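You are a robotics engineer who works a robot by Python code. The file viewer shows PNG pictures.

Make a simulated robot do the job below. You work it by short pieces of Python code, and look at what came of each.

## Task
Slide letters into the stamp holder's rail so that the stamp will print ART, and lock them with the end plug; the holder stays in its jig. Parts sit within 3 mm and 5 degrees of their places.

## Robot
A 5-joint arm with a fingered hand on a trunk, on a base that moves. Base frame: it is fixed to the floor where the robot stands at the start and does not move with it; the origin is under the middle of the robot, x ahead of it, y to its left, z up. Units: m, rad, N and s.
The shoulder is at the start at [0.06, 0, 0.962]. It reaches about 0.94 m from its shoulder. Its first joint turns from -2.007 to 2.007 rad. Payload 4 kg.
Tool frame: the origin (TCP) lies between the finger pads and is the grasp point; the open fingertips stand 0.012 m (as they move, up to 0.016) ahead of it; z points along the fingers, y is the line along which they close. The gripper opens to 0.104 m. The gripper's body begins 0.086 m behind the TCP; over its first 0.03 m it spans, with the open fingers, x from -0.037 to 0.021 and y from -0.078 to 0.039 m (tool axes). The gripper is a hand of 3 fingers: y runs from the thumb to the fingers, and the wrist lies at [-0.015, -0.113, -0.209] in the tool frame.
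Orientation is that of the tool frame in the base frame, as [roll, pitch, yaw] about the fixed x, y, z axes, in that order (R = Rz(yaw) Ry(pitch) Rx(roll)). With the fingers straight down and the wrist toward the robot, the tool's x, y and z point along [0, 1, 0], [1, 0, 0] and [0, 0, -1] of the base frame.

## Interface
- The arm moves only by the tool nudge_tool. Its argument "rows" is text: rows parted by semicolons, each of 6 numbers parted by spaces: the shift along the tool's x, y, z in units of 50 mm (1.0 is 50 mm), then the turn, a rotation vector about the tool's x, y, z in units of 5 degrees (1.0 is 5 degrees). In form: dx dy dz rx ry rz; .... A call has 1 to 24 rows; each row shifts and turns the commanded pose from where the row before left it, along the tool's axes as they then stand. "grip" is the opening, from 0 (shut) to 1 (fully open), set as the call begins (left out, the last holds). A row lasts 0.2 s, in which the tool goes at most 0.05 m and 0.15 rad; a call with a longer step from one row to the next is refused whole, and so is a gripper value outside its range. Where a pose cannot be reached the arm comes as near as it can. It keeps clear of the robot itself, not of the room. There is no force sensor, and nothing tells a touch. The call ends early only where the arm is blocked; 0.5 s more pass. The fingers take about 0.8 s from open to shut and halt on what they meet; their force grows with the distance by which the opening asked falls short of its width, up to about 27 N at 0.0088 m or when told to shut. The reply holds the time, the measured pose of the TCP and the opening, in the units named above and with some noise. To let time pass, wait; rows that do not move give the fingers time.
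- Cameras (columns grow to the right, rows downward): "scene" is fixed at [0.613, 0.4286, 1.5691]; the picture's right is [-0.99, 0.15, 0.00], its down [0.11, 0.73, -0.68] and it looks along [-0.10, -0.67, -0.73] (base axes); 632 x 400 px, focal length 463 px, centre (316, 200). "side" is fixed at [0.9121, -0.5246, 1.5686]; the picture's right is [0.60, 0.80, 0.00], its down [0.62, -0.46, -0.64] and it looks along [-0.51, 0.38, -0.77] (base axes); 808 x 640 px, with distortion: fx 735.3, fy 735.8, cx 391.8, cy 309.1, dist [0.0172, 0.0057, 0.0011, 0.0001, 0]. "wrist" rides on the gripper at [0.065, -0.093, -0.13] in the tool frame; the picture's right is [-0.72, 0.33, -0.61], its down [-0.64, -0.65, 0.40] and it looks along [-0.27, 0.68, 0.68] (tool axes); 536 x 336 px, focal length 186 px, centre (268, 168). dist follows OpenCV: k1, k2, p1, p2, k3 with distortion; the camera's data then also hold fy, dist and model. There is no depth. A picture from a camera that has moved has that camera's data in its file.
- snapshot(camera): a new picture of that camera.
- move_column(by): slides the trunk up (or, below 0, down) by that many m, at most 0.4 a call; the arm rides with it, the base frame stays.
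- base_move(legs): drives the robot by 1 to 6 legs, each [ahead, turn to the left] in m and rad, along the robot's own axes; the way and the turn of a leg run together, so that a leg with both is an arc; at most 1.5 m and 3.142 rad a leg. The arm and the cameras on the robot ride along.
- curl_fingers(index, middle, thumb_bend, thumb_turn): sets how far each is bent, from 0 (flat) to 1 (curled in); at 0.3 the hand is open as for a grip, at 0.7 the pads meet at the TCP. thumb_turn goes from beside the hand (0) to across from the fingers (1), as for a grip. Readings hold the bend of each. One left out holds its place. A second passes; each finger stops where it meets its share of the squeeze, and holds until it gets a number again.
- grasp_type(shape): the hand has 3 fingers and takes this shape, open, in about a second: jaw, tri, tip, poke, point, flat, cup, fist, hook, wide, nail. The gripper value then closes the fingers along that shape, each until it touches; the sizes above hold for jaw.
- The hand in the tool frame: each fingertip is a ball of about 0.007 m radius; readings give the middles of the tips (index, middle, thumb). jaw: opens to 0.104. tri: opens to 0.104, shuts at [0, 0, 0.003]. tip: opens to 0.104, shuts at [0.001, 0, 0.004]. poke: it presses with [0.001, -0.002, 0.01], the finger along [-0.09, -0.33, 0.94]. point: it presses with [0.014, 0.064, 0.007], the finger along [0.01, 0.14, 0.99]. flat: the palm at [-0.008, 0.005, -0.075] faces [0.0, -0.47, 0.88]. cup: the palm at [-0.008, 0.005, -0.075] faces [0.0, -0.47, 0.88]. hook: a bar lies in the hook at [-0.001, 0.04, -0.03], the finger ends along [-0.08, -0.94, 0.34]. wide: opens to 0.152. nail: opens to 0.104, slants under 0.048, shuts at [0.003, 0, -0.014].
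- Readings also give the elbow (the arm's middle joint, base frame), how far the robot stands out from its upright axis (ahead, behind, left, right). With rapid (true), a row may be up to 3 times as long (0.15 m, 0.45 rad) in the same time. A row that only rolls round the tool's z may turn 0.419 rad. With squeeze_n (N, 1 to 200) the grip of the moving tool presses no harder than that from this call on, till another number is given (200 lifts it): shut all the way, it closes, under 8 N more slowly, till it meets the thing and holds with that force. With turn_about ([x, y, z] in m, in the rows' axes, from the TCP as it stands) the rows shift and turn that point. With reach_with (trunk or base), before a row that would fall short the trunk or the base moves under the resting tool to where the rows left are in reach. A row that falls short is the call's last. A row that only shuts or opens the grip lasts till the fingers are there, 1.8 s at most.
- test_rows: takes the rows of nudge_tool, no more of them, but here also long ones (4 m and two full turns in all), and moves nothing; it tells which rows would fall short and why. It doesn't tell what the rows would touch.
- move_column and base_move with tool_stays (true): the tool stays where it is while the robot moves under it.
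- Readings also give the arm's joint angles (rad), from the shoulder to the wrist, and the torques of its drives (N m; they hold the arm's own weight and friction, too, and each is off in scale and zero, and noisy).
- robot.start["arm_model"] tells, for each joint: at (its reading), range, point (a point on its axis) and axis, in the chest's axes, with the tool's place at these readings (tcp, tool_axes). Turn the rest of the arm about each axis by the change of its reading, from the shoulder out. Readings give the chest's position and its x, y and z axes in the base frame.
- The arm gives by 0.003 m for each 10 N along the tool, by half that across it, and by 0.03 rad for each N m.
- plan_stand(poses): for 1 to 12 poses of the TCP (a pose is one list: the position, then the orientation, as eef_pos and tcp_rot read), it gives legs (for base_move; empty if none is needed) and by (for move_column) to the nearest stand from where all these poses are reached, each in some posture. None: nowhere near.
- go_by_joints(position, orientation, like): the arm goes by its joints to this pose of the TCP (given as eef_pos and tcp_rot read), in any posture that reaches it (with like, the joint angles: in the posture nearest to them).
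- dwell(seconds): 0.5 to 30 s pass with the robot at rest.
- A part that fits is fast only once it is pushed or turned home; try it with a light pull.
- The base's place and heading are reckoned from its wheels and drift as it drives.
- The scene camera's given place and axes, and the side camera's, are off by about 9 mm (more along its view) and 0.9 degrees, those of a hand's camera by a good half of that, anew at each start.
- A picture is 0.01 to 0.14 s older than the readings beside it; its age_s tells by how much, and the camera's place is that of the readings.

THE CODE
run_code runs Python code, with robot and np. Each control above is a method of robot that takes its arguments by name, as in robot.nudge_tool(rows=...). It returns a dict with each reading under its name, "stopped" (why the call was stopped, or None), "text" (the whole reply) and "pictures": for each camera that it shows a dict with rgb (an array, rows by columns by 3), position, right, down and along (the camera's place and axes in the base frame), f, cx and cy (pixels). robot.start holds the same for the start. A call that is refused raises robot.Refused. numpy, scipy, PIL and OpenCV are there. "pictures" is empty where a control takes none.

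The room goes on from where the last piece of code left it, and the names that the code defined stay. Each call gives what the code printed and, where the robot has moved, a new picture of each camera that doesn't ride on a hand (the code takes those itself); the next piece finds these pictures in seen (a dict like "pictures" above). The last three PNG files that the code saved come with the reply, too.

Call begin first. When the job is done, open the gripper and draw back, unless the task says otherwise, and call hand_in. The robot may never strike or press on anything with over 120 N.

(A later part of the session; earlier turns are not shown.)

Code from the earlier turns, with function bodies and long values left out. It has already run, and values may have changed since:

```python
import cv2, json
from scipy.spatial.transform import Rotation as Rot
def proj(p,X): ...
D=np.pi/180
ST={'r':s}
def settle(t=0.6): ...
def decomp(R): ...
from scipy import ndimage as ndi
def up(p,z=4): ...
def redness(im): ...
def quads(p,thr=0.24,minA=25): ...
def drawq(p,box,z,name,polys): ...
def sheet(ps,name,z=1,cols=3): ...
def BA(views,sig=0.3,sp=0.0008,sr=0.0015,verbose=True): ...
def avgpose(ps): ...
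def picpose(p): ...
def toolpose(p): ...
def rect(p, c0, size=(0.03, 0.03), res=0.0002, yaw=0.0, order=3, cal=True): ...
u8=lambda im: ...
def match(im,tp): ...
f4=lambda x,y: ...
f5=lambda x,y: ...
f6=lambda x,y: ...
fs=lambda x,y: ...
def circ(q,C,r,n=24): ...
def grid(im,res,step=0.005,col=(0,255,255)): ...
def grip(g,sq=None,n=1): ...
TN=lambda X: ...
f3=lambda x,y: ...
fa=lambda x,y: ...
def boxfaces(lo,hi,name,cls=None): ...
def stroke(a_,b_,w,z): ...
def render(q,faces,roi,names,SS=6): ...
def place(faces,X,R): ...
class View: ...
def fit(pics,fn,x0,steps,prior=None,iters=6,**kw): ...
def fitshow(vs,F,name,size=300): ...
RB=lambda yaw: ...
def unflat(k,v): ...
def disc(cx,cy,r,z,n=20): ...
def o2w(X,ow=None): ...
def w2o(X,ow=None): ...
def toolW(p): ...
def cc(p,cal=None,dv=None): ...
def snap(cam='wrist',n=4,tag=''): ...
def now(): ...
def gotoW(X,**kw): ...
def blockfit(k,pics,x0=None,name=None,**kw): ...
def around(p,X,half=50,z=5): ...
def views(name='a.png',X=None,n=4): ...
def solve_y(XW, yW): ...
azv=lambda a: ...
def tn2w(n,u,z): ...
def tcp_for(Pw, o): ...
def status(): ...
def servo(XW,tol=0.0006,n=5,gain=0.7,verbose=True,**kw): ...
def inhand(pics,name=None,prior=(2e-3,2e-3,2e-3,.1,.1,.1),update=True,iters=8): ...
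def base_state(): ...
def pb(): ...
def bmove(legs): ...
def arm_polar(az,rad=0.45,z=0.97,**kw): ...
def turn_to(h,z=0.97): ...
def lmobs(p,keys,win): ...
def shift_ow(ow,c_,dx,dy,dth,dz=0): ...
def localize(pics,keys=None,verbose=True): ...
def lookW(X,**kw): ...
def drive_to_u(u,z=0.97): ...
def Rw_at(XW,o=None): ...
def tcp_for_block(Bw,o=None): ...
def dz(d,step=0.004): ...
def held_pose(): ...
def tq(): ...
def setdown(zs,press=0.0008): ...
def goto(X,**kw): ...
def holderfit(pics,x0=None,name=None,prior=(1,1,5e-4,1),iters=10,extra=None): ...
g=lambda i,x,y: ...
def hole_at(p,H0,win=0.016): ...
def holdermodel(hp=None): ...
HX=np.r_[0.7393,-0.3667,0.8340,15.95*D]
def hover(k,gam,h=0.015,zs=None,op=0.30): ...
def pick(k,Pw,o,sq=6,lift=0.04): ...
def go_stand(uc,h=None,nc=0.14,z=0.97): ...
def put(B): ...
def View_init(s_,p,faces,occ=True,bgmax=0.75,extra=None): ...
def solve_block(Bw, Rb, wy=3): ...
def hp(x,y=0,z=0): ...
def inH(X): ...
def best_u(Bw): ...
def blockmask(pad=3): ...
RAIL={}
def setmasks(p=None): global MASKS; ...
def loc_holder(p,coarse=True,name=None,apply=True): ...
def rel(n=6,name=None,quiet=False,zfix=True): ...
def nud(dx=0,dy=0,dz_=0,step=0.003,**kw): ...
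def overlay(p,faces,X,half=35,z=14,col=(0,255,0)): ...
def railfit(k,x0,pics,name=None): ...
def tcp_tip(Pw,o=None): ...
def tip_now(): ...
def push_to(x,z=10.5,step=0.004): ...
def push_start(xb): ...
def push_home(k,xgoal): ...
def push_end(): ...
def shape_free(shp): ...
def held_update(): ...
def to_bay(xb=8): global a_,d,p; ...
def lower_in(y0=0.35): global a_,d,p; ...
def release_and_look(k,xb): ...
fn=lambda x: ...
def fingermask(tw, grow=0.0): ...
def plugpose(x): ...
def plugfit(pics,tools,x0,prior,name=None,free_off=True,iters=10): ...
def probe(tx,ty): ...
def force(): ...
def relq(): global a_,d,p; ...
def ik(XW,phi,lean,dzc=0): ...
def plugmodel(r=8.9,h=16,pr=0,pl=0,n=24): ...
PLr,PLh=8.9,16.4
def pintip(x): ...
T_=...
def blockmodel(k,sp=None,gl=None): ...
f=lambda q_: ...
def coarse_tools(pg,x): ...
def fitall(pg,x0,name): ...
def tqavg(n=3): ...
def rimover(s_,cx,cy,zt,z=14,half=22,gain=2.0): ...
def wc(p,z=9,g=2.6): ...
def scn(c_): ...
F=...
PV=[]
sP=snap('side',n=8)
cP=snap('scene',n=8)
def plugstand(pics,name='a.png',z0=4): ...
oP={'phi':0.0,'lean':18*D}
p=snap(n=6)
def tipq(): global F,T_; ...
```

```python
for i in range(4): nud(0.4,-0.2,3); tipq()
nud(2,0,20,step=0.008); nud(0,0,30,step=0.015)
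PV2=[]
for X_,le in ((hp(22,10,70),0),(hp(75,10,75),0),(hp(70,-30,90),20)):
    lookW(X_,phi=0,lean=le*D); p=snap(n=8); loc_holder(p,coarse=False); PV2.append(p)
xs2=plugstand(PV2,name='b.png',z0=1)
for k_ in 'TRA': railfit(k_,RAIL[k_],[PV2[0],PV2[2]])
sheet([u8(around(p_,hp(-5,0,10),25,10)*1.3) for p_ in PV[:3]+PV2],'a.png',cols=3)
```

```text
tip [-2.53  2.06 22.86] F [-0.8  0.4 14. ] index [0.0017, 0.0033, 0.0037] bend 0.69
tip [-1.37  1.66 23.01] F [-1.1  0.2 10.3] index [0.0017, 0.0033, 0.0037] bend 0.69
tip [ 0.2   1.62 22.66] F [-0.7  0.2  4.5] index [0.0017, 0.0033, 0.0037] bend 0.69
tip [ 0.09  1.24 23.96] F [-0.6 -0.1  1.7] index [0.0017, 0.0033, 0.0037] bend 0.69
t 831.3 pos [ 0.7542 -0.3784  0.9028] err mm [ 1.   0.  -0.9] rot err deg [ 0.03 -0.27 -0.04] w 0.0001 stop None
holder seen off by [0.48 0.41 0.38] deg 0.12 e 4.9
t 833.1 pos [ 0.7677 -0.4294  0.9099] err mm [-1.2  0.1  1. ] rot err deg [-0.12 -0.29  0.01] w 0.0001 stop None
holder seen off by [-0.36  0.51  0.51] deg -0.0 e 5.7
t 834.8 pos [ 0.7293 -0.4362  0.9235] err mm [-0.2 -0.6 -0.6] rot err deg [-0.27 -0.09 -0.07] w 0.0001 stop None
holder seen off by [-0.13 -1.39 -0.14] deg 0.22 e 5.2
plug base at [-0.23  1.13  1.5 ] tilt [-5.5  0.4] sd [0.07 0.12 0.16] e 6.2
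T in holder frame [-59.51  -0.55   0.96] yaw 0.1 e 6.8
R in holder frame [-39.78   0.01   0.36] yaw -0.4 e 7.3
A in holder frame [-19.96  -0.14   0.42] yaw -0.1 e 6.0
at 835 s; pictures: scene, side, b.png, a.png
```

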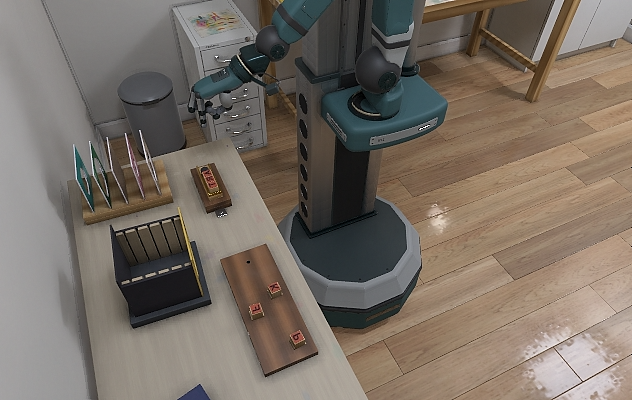

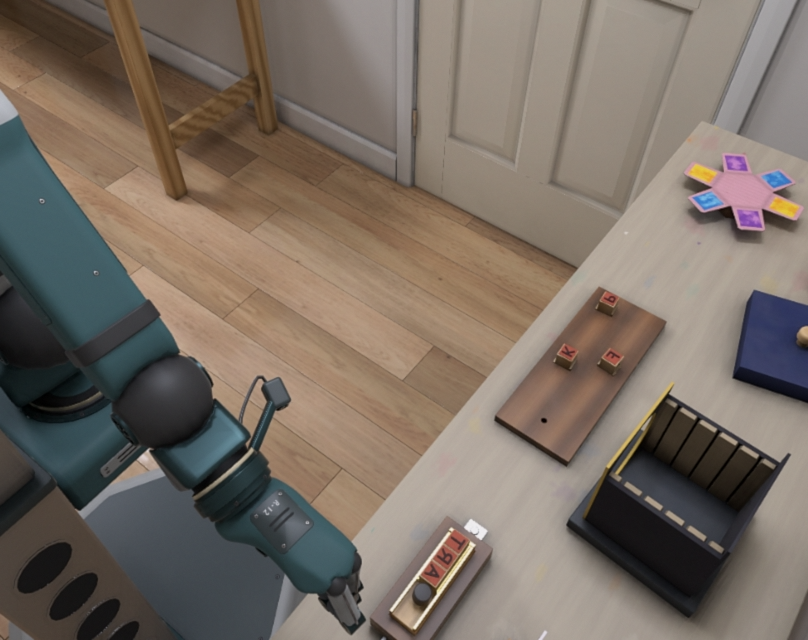

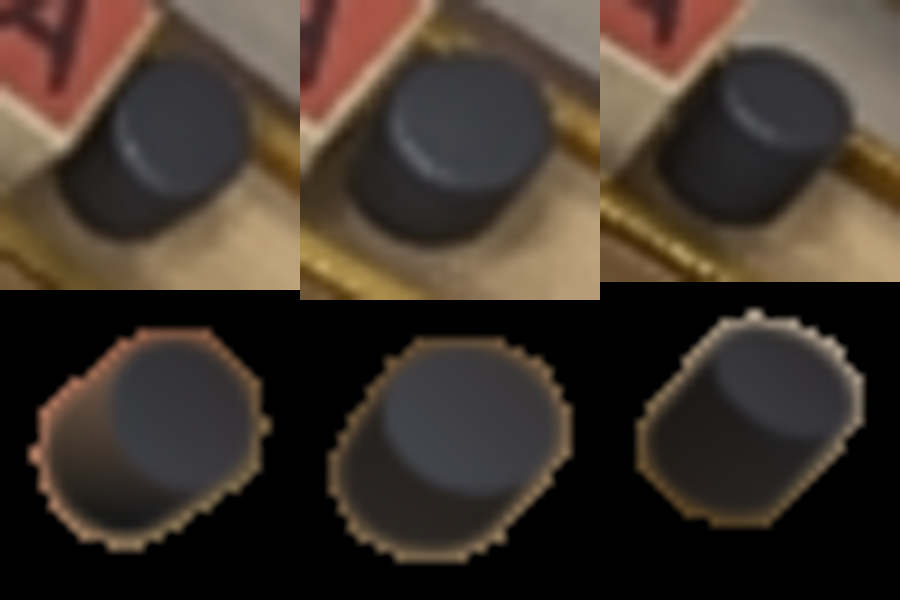

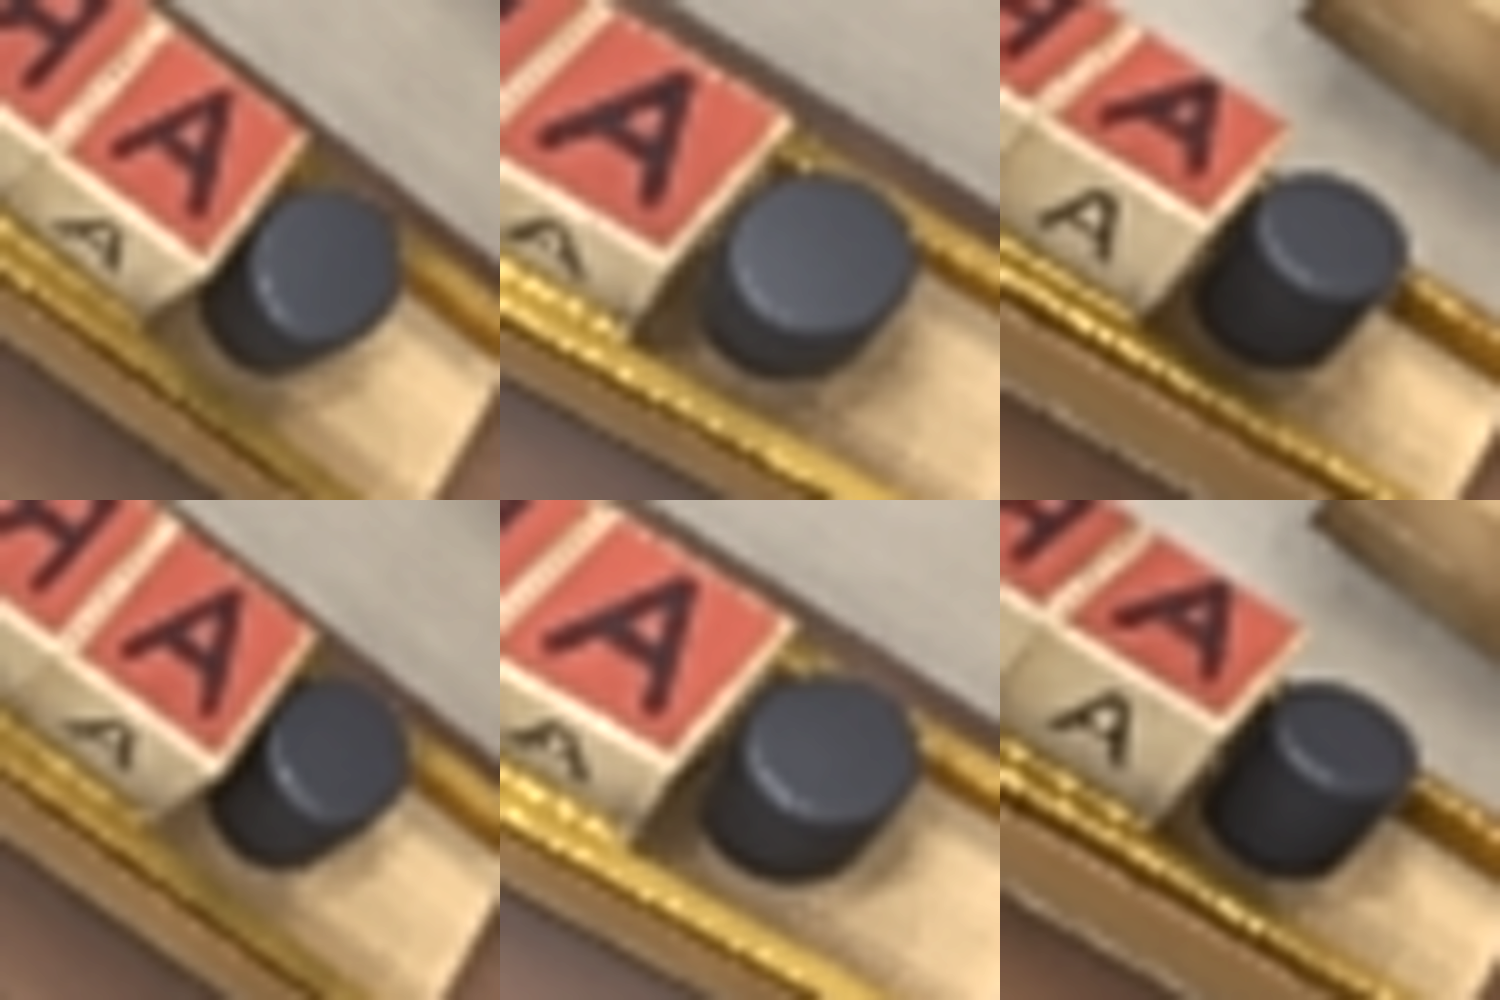

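```python
sP2=snap('side',n=12); cP2=snap('scene',n=12)
def ov(p_,x,z=14,half=18,gain=1.7,draw=True):
    q=cc(p_); uv=proj(q,hp(0,0,10))[0]; u0,v0=int(uv[0])-half,int(uv[1])-half
    im=cv2.resize(u8(255*(p_['img'][v0:v0+2*half,u0:u0+2*half]*gain/255)**0.8),None,fx=z,fy=z,interpolation=cv2.INTER_CUBIC)
    if draw:
        R_=Rot.from_rotvec([x[3],x[4],0]).as_matrix()
        for zz,col in ((0,(0,255,0)),(16,(255,0,0))):
            P_=np.array([hp(*(np.array(x[:3])+R_@[8.9*np.cos(a),8.9*np.sin(a),zz])) for a in np.linspace(0,2*np.pi,25)])
            for u_,v_ in (proj(q,P_)-[u0,v0]+.5)*z: cv2.circle(im,(int(u_),int(v_)),2,col,-1)
    return im
xS=[-0.4,0,0,0,0]
sheet([ov(sP,xS,z=11),ov(cP,xS,z=22,half=9),ov(PV[1],xS,z=11),ov(PV[2],xS,z=11),ov(sP2,xS,z=11),ov(cP2,xS,z=22,half=9),ov(PV2[1],xS,z=11),ov(PV2[2],xS,z=11)],'a.png',cols=4)
```

```text
at 835 s; pictures: a.png
```

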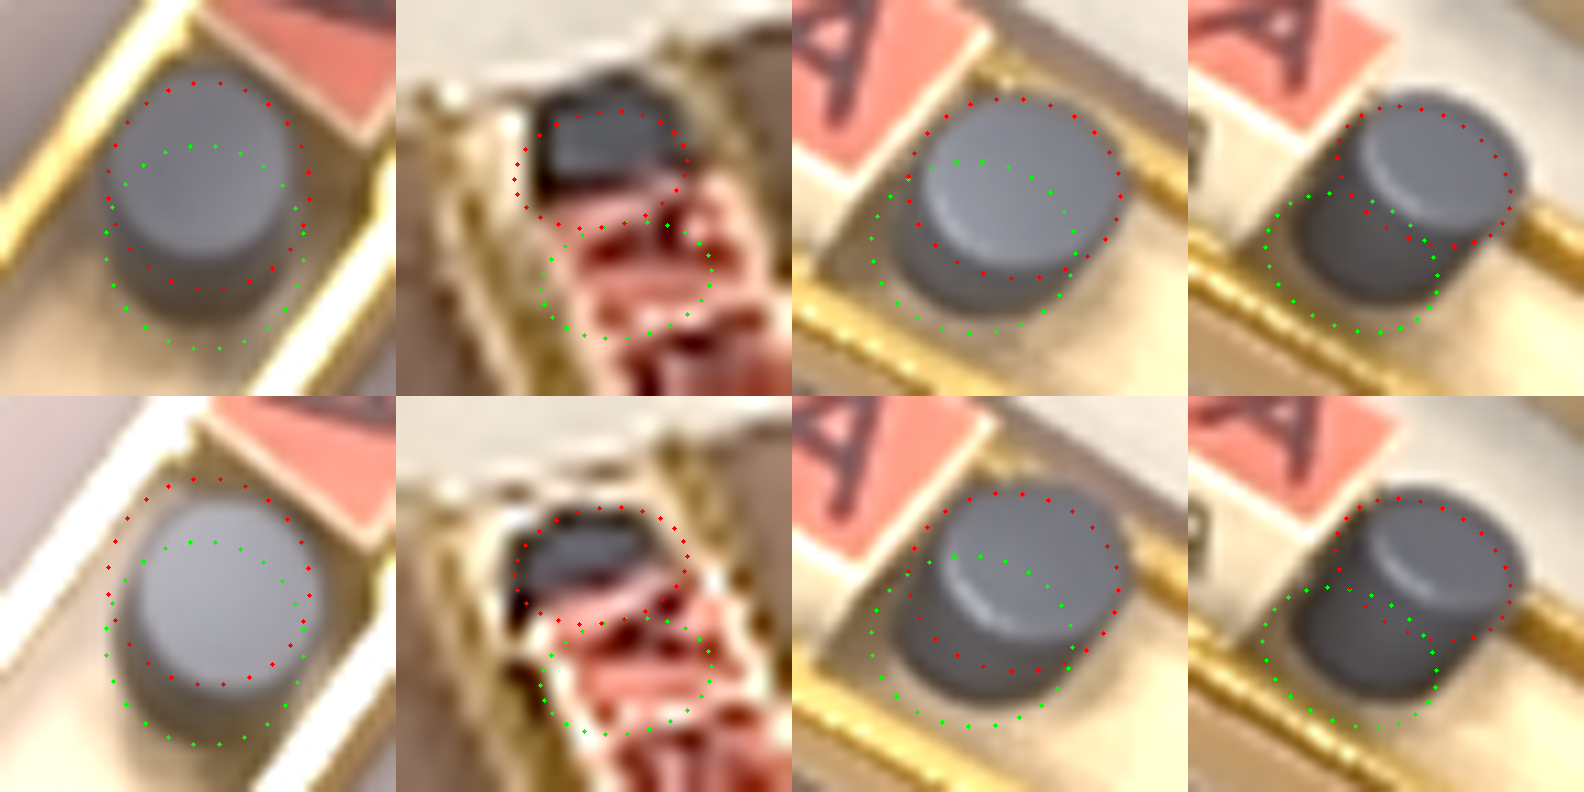

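```python
def plugstand(pics,name='a.png',x0=(0,0,1,0,0),r=8.5):
    fn=lambda x:place(plugmodel(x[5],PLh-0.3),hp(*x[:3]),RB(HX[3])@Rot.from_rotvec([x[3],x[4],0]).as_matrix())
    def ex(q,roi):
        x0_,y0,x1,y1=roi; m=np.zeros((y1-y0,x1-x0_),np.uint8); cam=inH(q['position'])
        if cam[0]<-11:
            uv=proj(q,np.array([hp(a,b,c) for a in(-30,-10) for b in(-10.3,10.3) for c in (0,22.8)]))-[x0_,y0]; cv2.fillConvexPoly(m,cv2.convexHull(np.round(uv*16).astype(np.int32)),1,cv2.LINE_8,4)
            return ndi.binary_dilation(m,iterations=1)
        return m>0
    x,sd,vs,e=fit(pics,fn,list(x0)+[r],[.25,.25,.25,1.5*D,1.5*D,.2],prior=[3,3,6,10*D,10*D,.3],iters=25,bgmax=0.99,occ=False,extra=ex)
    print('plug base at',np.round(x[:3],2),'tilt',np.round(x[3:5]/D,1),'r',round(x[5],2),'e',round(e,1)); return x
xs1=plugstand(PV[:3]+[sP],x0=(0,0,4,0,0))
xs2=plugstand(PV2+[sP2],x0=(0,1,1.5,-8*D,0))
sheet([ov(sP,xs1,z=11),ov(cP,xs1,z=22,half=9),ov(PV[1],xs1,z=11),ov(PV[2],xs1,z=11),ov(sP2,xs2,z=11),ov(cP2,xs2,z=22,half=9),ov(PV2[1],xs2,z=11),ov(PV2[2],xs2,z=11)],'a.png',cols=4)
```

```text
plug base at [-0.12 -0.91  5.03] tilt [ 1.5 -0.3] r 8.67 e 4.4
plug base at [0.52 1.4  1.59] tilt [-3.5 -2. ] r 8.62 e 4.9
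at 835 s; pictures: a.png
```

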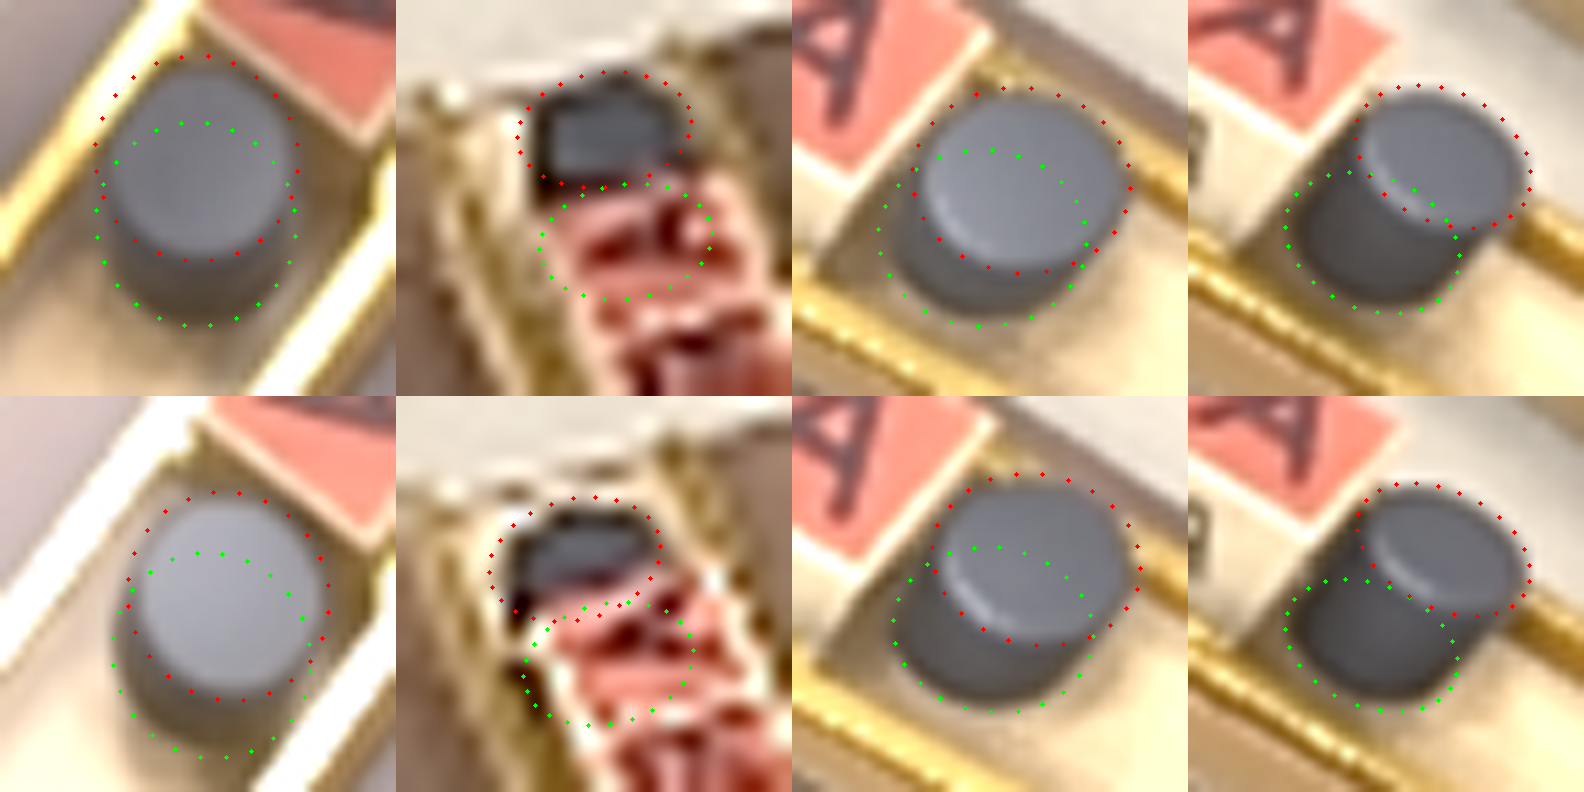

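```python
gotoW(tcp_tip(hp(0,-3,70),oP),quiet=True,**oP); settle()
servo(tcp_tip(hp(0.3,-3.5,36),oP),**oP)
p=snap(n=6); loc_holder(p,coarse=False); print('tip',tip_now())
nud(0,0,-3); nud(0,0,-3); TQ0=tqavg(); tipq()
for i in range(24):
    free_=F[2]<0.5
    cx=np.clip(0.3-T_[0],-.8,.8)*0.6 if free_ else np.clip((0.3-T_[0])*0.3,-.4,.4); cy=np.clip(-4.0-T_[1],-.8,.8)*0.6 if free_ else np.clip((-4.5-T_[1])*0.4,-.5,.5)
    nud(cx,cy,-1.5 if (T_[2]>27.5 or F[2]>5) else -1); tipq()
    if F[2]>20 or T_[2]<20.5 or np.hypot(*F[:2])>7: break
w_,s_,c_=views('a.png',hp(0,0,22))
sheet([ov(w_,xS,z=16,gain=2.2)],'b.png',cols=1)
```

```text
servo [[-0.5, 0.2, -1.3], [-0.2, 0.1, -0.4]]
holder seen off by [ 0.47  0.4  -0.09] deg -0.19 e 4.6
tip [-0.0106 -3.6871 36.4281]
tip [ 0.96 -4.78 29.82] F [-0.  -0.1  0.1] index [0.0021, -0.0001, 0.0025] bend 0.71
tip [ 0.36 -4.6  28.64] F [ 0.1  0.  -0.2] index [0.0021, -0.0001, 0.0025] bend 0.71
tip [-1.42 -3.58 27.2 ] F [-0.   0.9 -0.9] index [0.0021, -0.0001, 0.0025] bend 0.71
tip [-0.2  -4.96 25.78] F [0.2 0.3 0. ] index [0.0021, -0.0001, 0.0025] bend 0.71
tip [ 0.09 -4.15 25.4 ] F [-0.1  1.5 -0.2] index [0.0022, 0.0, 0.0033] bend 0.71
tip [ 0.08 -4.89 24.87] F [-0.2  0.6  0.3] index [0.0021, 0.0002, 0.0033] bend 0.71
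tip [ 0.18 -4.65 24.12] F [-0.3 -0.9  3.8] index [0.002, 0.0025, 0.0049] bend 0.7
tip [-0.49 -3.17 23.73] F [-0.4  0.3  4.3] index [0.0018, 0.0021, 0.004] bend 0.7
tip [ 0.27 -3.21 23.02] F [-0.9  2.   5.1] index [0.002, 0.002, 0.0042] bend 0.71
tip [ 0.11 -4.68 21.71] F [-0.8  1.4  7.3] index [0.0023, -0.0008, 0.0023] bend 0.71
tip [-0.22 -4.4  21.34] F [-0.2  0.6  9.1] index [0.0023, -0.0008, 0.0023] bend 0.71
tip [-0.31 -4.14 21.86] F [-0.5 -0.6 10.3] index [0.0026, -0.0001, 0.0028] bend 0.71
tip [ 0.22 -3.58 22.1 ] F [-1.5  0.4 12.5] index [0.0026, -0.0001, 0.0028] bend 0.71
tip [-0.26 -3.55 22.21] F [-2.   0.2 15.5] index [0.0026, -0.0001, 0.0028] bend 0.71
tip [-0.26 -3.72 21.82] F [-1.6  2.2 16.9] index [0.0026, -0.0001, 0.0028] bend 0.71
tip [ 0.22 -5.5  21.05] F [-3.   1.  16.3] index [0.0021, 0.0025, 0.0032] bend 0.7
tip [ 0.67 -5.95 21.26] F [-3.  -1.7 18.9] index [0.0028, 0.0018, 0.0038] bend 0.7
tip [ 0.42 -5.62 21.89] F [-0.3 -6.8 25.8] index [0.0023, 0.0029, 0.0037] bend 0.69
at 863 s; pictures: scene, side, a.png, b.png
```

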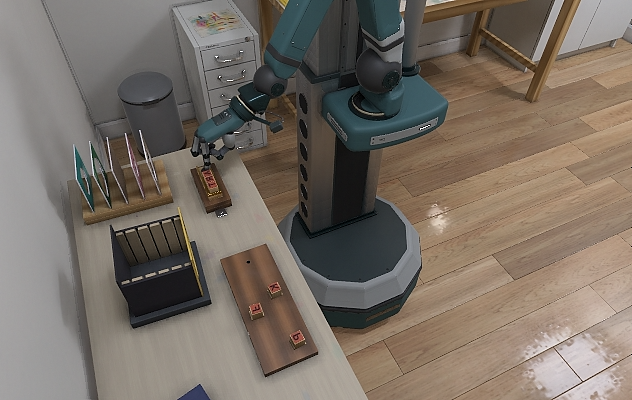

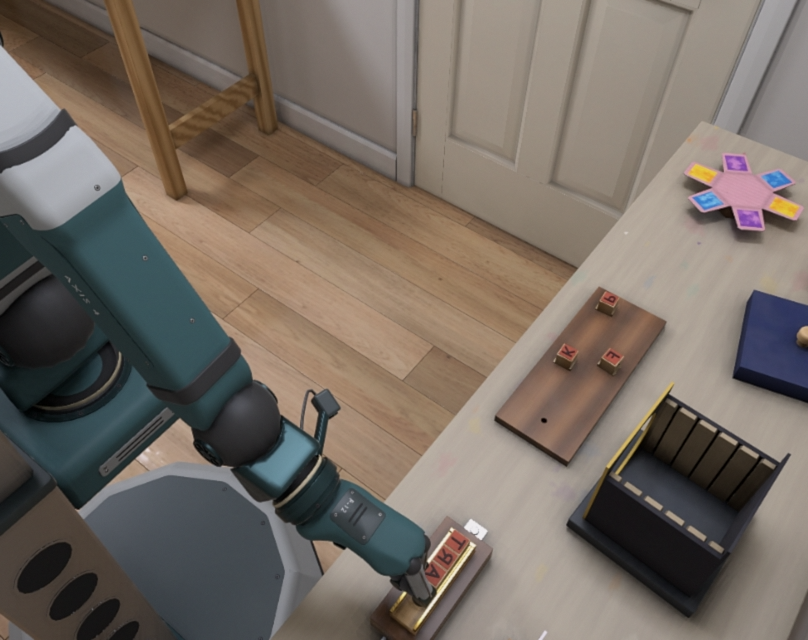

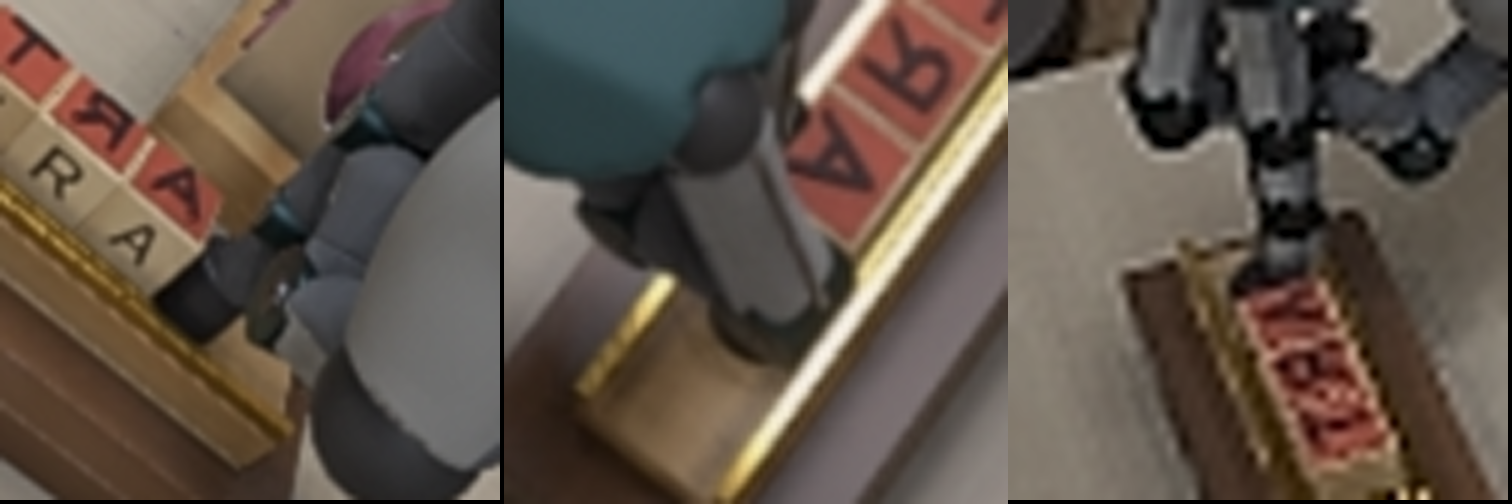

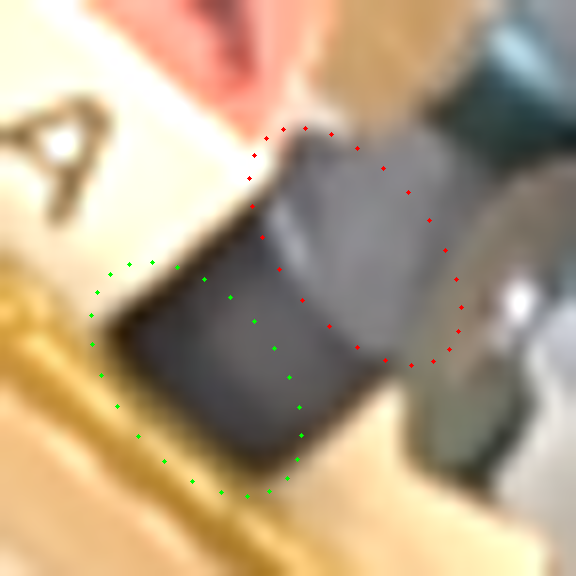

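```python
for i in range(5):
    nud(np.clip(F[0]*.3,-.6,.6),np.clip(F[1]*.3,-1.2,1.2),3); tipq()
nud(2,0,20,step=0.008); nud(0,0,30,step=0.015)
PV3=[]
for X_,le in ((hp(22,10,70),0),(hp(75,10,75),0),(hp(70,-30,90),20)):
    lookW(X_,phi=0,lean=le*D); p=snap(n=8); loc_holder(p,coarse=False); PV3.append(p)
sP3=snap('side',n=12); cP3=snap('scene',n=12)
xs3=plugstand(PV3+[sP3],x0=(0,0,0.5,0,0))
for k_ in 'TRA': railfit(k_,RAIL[k_],[PV3[0],PV3[2]])
sheet([ov(sP2,xS,z=11),ov(cP2,xS,z=22,half=9),ov(PV2[1],xS,z=11),ov(PV2[2],xS,z=11),ov(sP3,xS,z=11),ov(cP3,xS,z=22,half=9),ov(PV3[1],xS,z=11),ov(PV3[2],xS,z=11)],'a.png',cols=4)
```

```text
tip [ 0.44 -6.63 21.65] F [-0.9 -6.1 19.5] index [0.0014, 0.0031, 0.004] bend 0.68
tip [ 0.54 -6.89 21.43] F [-1.  -5.4 16.9] index [0.0023, 0.0046, 0.0041] bend 0.68
tip [ 0.15 -7.49 21.91] F [-0.5 -2.9  9.4] index [0.0023, 0.0046, 0.0041] bend 0.68
tip [-0.44 -7.79 21.61] F [-0.1 -0.6  5. ] index [0.0023, 0.0046, 0.0041] bend 0.68
tip [ 0.58 -7.72 21.35] F [-0.1  0.3  0.6] index [0.0022, 0.0034, 0.0046] bend 0.69
t 874.4 pos [ 0.7517 -0.3804  0.9037] err mm [-1.6 -1.6 -0.3] rot err deg [ 0.01  0.16 -0.1 ] w 0.0001 stop None
holder seen off by [-0.61 -0.3   0.51] deg -0.0 e 4.8
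t 875.9 pos [ 0.7689 -0.4304  0.9088] err mm [ 0.9 -1.3 -0.5] rot err deg [-0.2   0.11  0.06] w 0.0001 stop None
holder seen off by [0.38 0.77 1.08] deg 0.0 e 5.3
t 877.6 pos [ 0.7292 -0.4362  0.9252] err mm [ 0.1 -0.3  0.4] rot err deg [-0.07 -0.22  0.13] w 0.0001 stop None
holder seen off by [-0.27  0.09 -1.19] deg 0.15 e 5.3
plug base at [ 0.76  0.77 -0.78] tilt [ 2.9 -1.7] r 8.25 e 4.3
T in holder frame [-59.7    0.46  -0.53] yaw 0.3 e 6.7
R in holder frame [-39.89   0.4   -0.37] yaw -0.2 e 7.5
A in holder frame [-19.96   0.08  -0.13] yaw -0.1 e 6.6
at 878 s; pictures: scene, side, a.png
```

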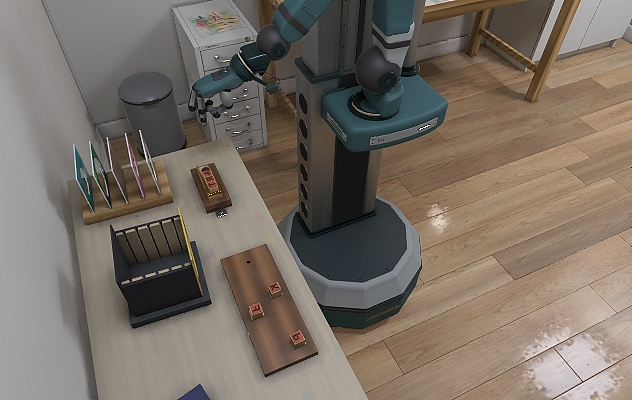

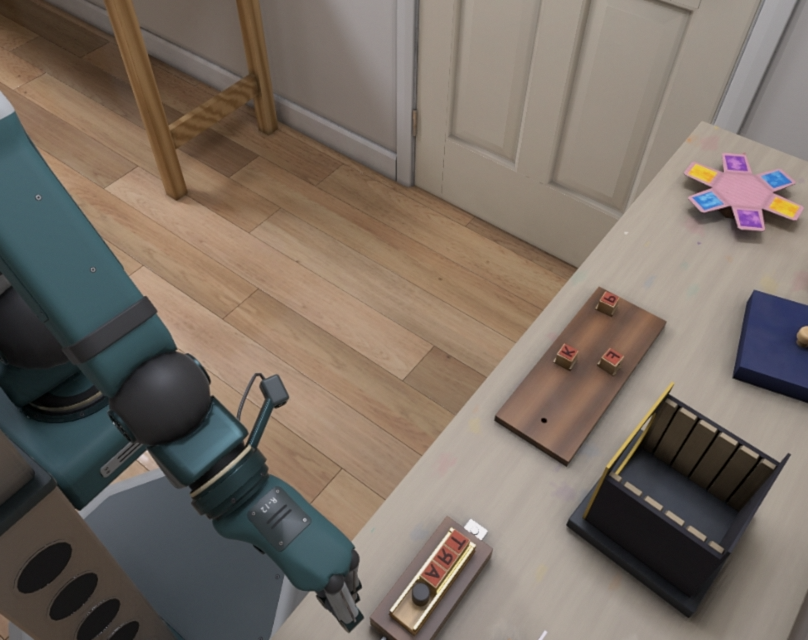

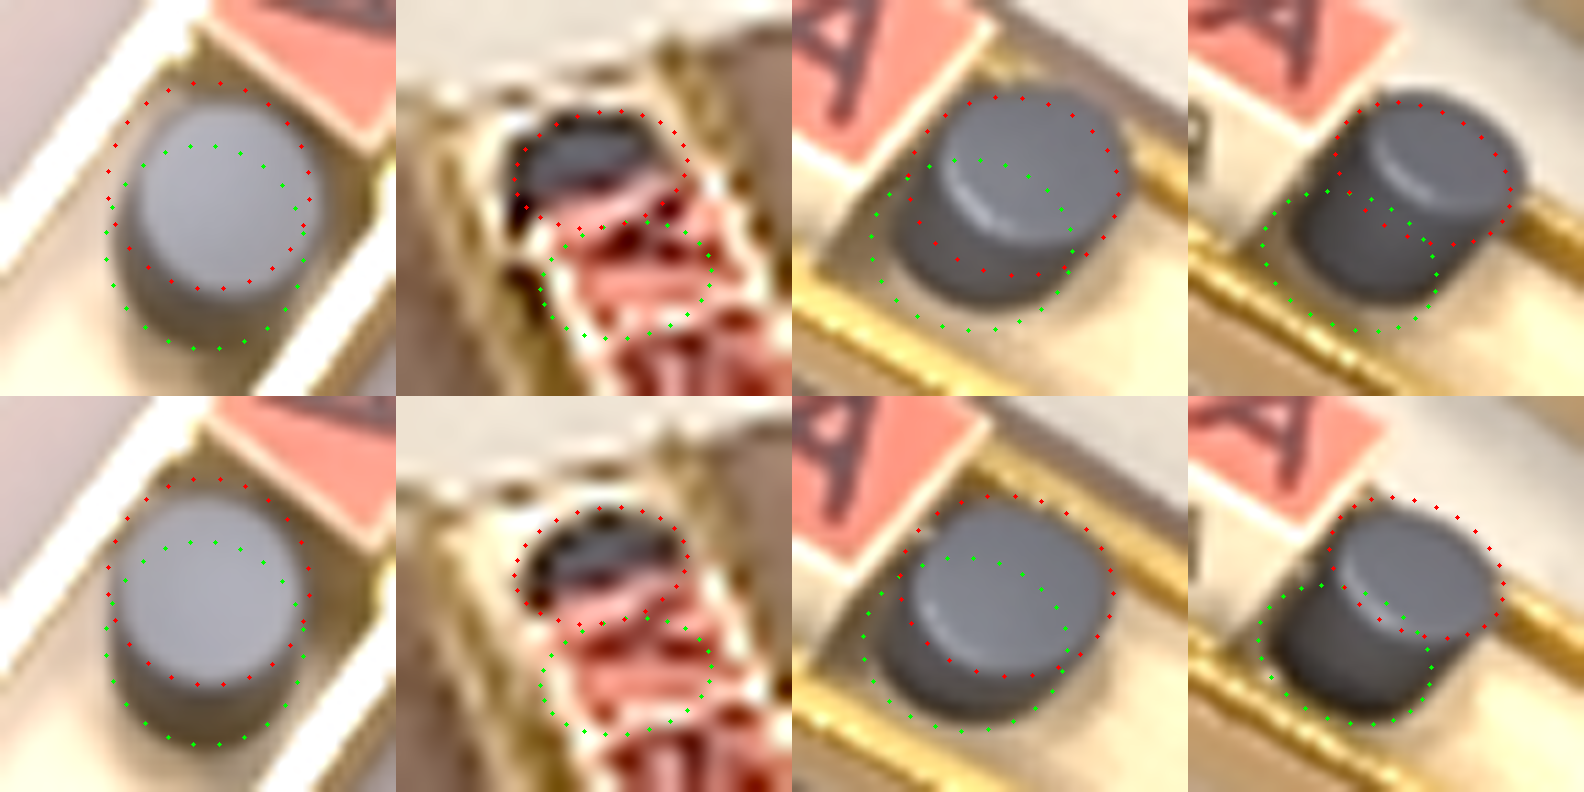

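```python
shape_free('jaw'); grip(1.0,n=4)
arm_polar(0,0.36,1.06,phi=0,lean=0); settle(1.0); status()
sZ=snap('side',n=10); cZ=snap('scene',n=10)
s0=robot.start['pictures']['side']['rgb']; c0_=robot.start['pictures']['scene']['rgb']
z2=lambda a,z:cv2.resize(np.ascontiguousarray(a),None,fx=z,fy=z,interpolation=cv2.INTER_CUBIC)
sheet([z2(s0[120:640,350:808],1.6),z2(sZ['rgb'][120:640,350:808],1.6)],'a.png',cols=2)
sheet([z2(c0_[110:400,50:350],2.6),z2(cZ['rgb'][110:400,50:350],2.6)],'b.png',cols=2)
sheet([u8(rect(s_,hp(-20,0,zz),(0.17,0.07),0.00015,HX[3])*1.1) for s_,zz in (({**sZ,'rgb':s0,'img':s0.astype(np.float32)},0),(sZ,0))],'c.png',cols=1)
```

```text
!! ['out of reach, approached as far as the arm can: row 4 (row 4: joint 2 at its end (1 is at the shoulder); short by 0.027 m and 0.0 rad)'] None
sync: dX mm [  1.13   1.57 -25.55] dR [-0.05  0.01  0.05] res 0.0007
jaw [[0.0044, 0.0565, 0.0035], [-0.0109, 0.0522, 0.0039], [0.0, -0.0564, 0.0029]]
!! ['out of reach, approached as far as the arm can: row 1 (row 1: joint 2 at its end (1 is at the shoulder); short by 0.009 m and 0.0 rad)'] None
sync: dX mm [ 35.93  12.2  -12.05] dR [-0.14  0.08  0.14] res 0.0005
TCP(W) [ 0.683  -0.4345  1.0455] tn [ 0.5378 -0.605 ] clos az rel -2.1 phi,lean 0.0 0.0 meas-cmd [ 2.7 -3.6 -2.4] w 0.0989 tips [0.0054, 0.0587, 0.0033] [-0.0001, -0.0599, 0.0023] tq [ 0.33 -4.42 -8.8  -0.68  0.04]
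at 884 s; pictures: scene, side, a.png, b.png, c.png
```

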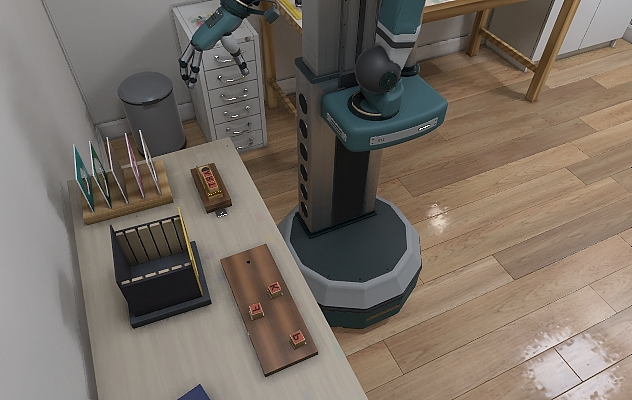

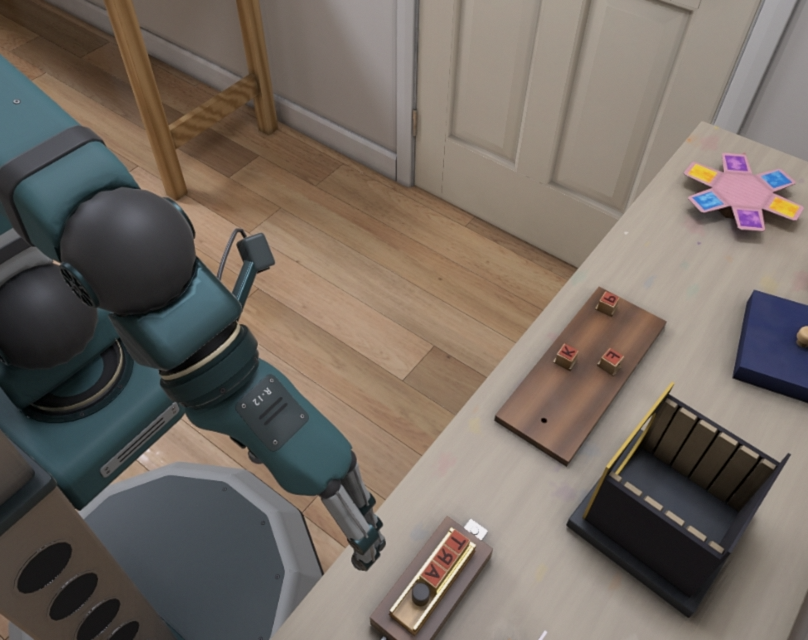

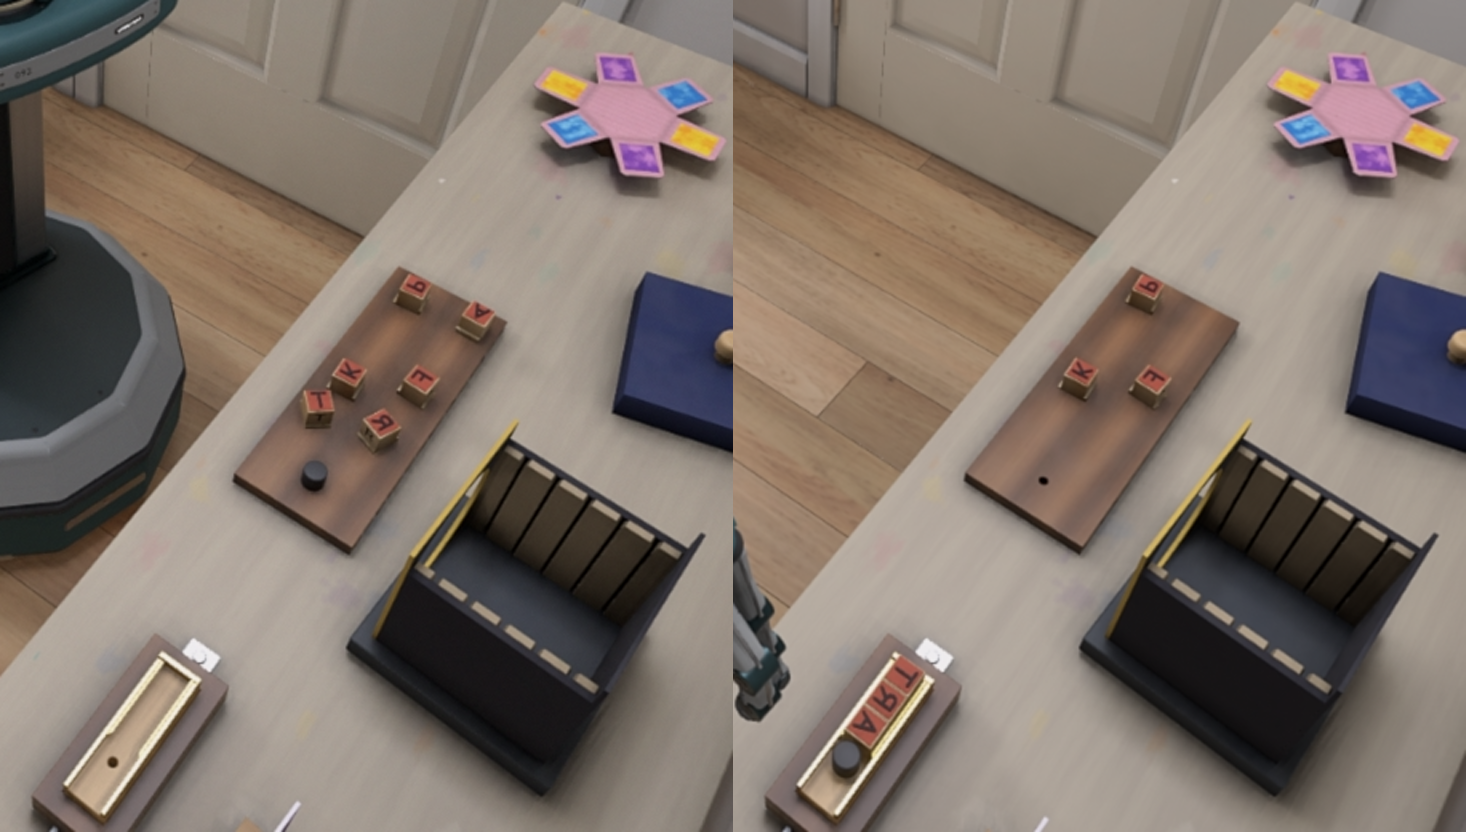

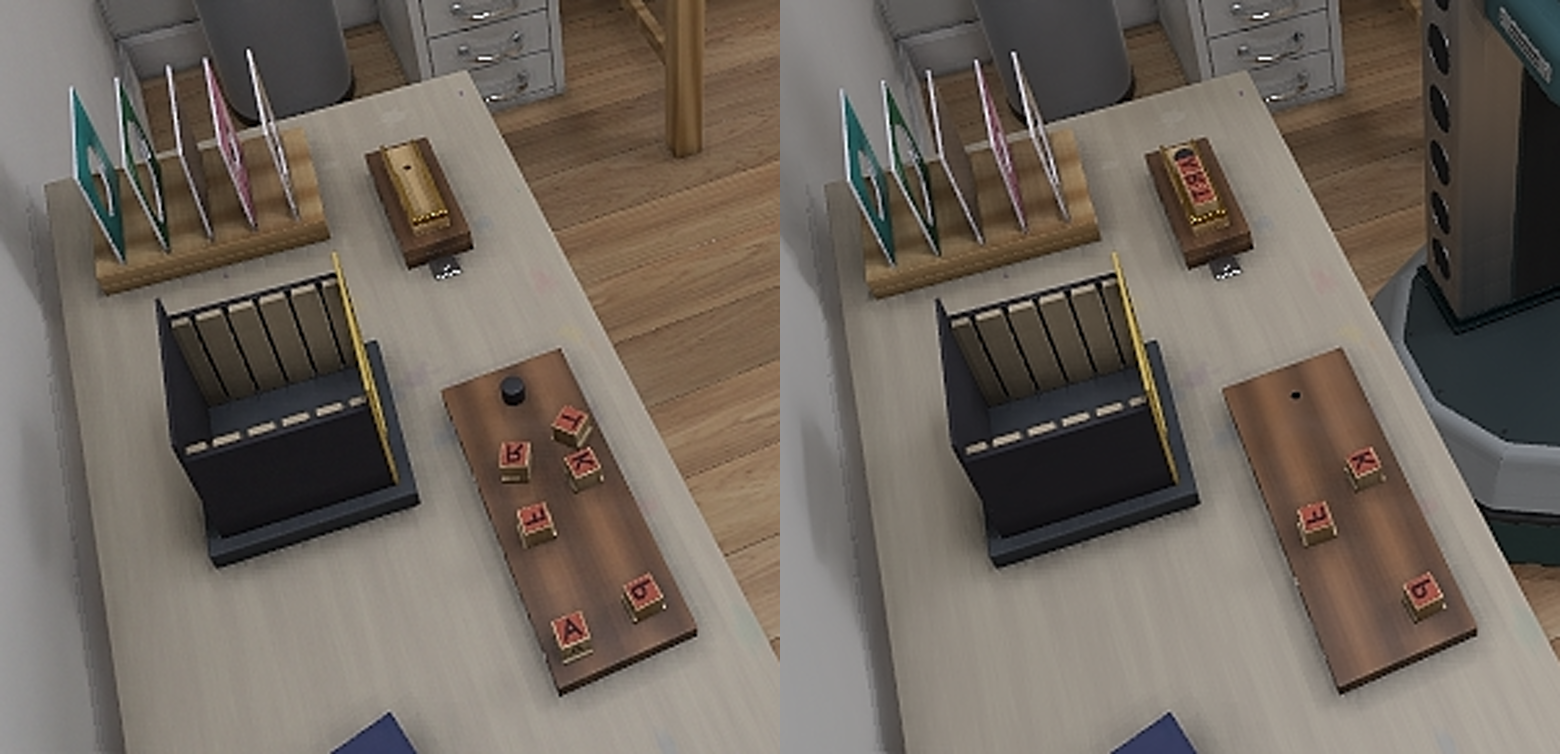

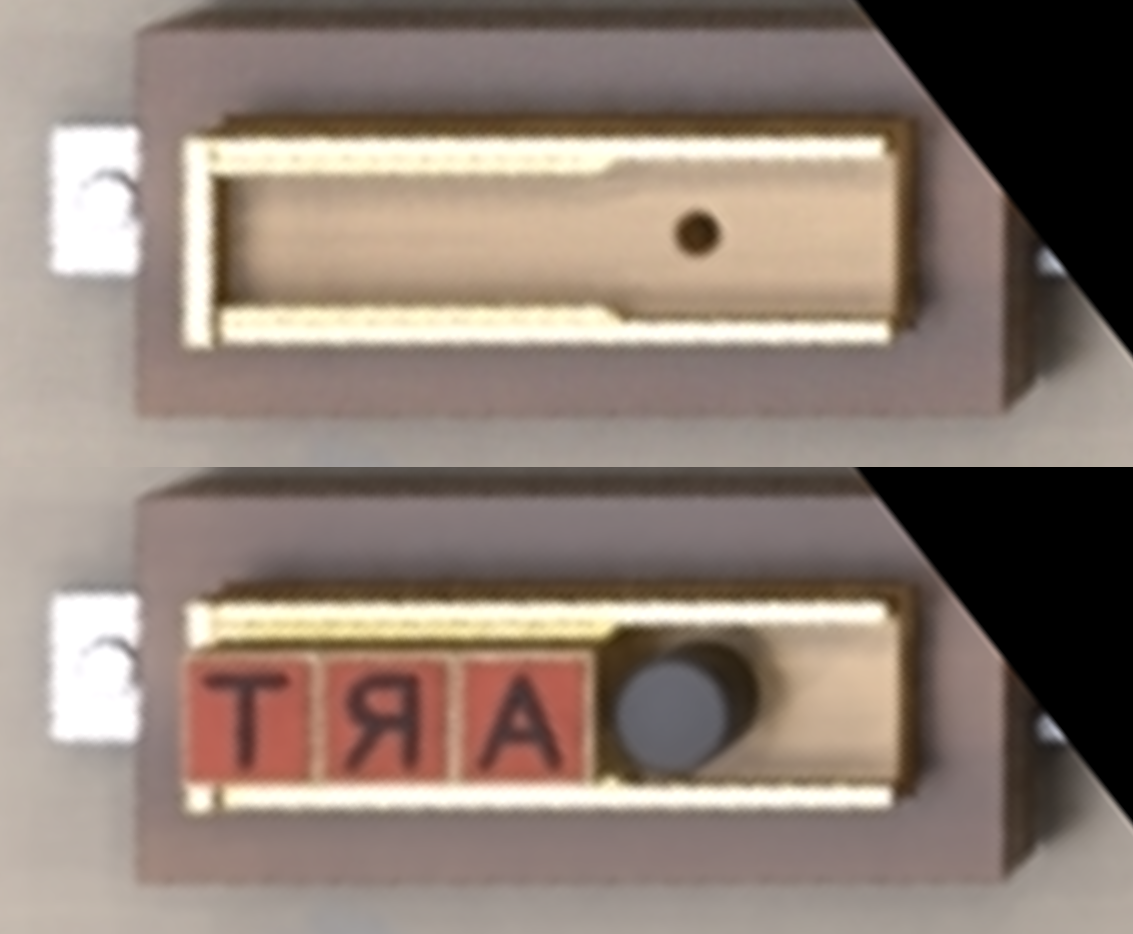

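Request:
hand_in()

```text
Handed in.
```

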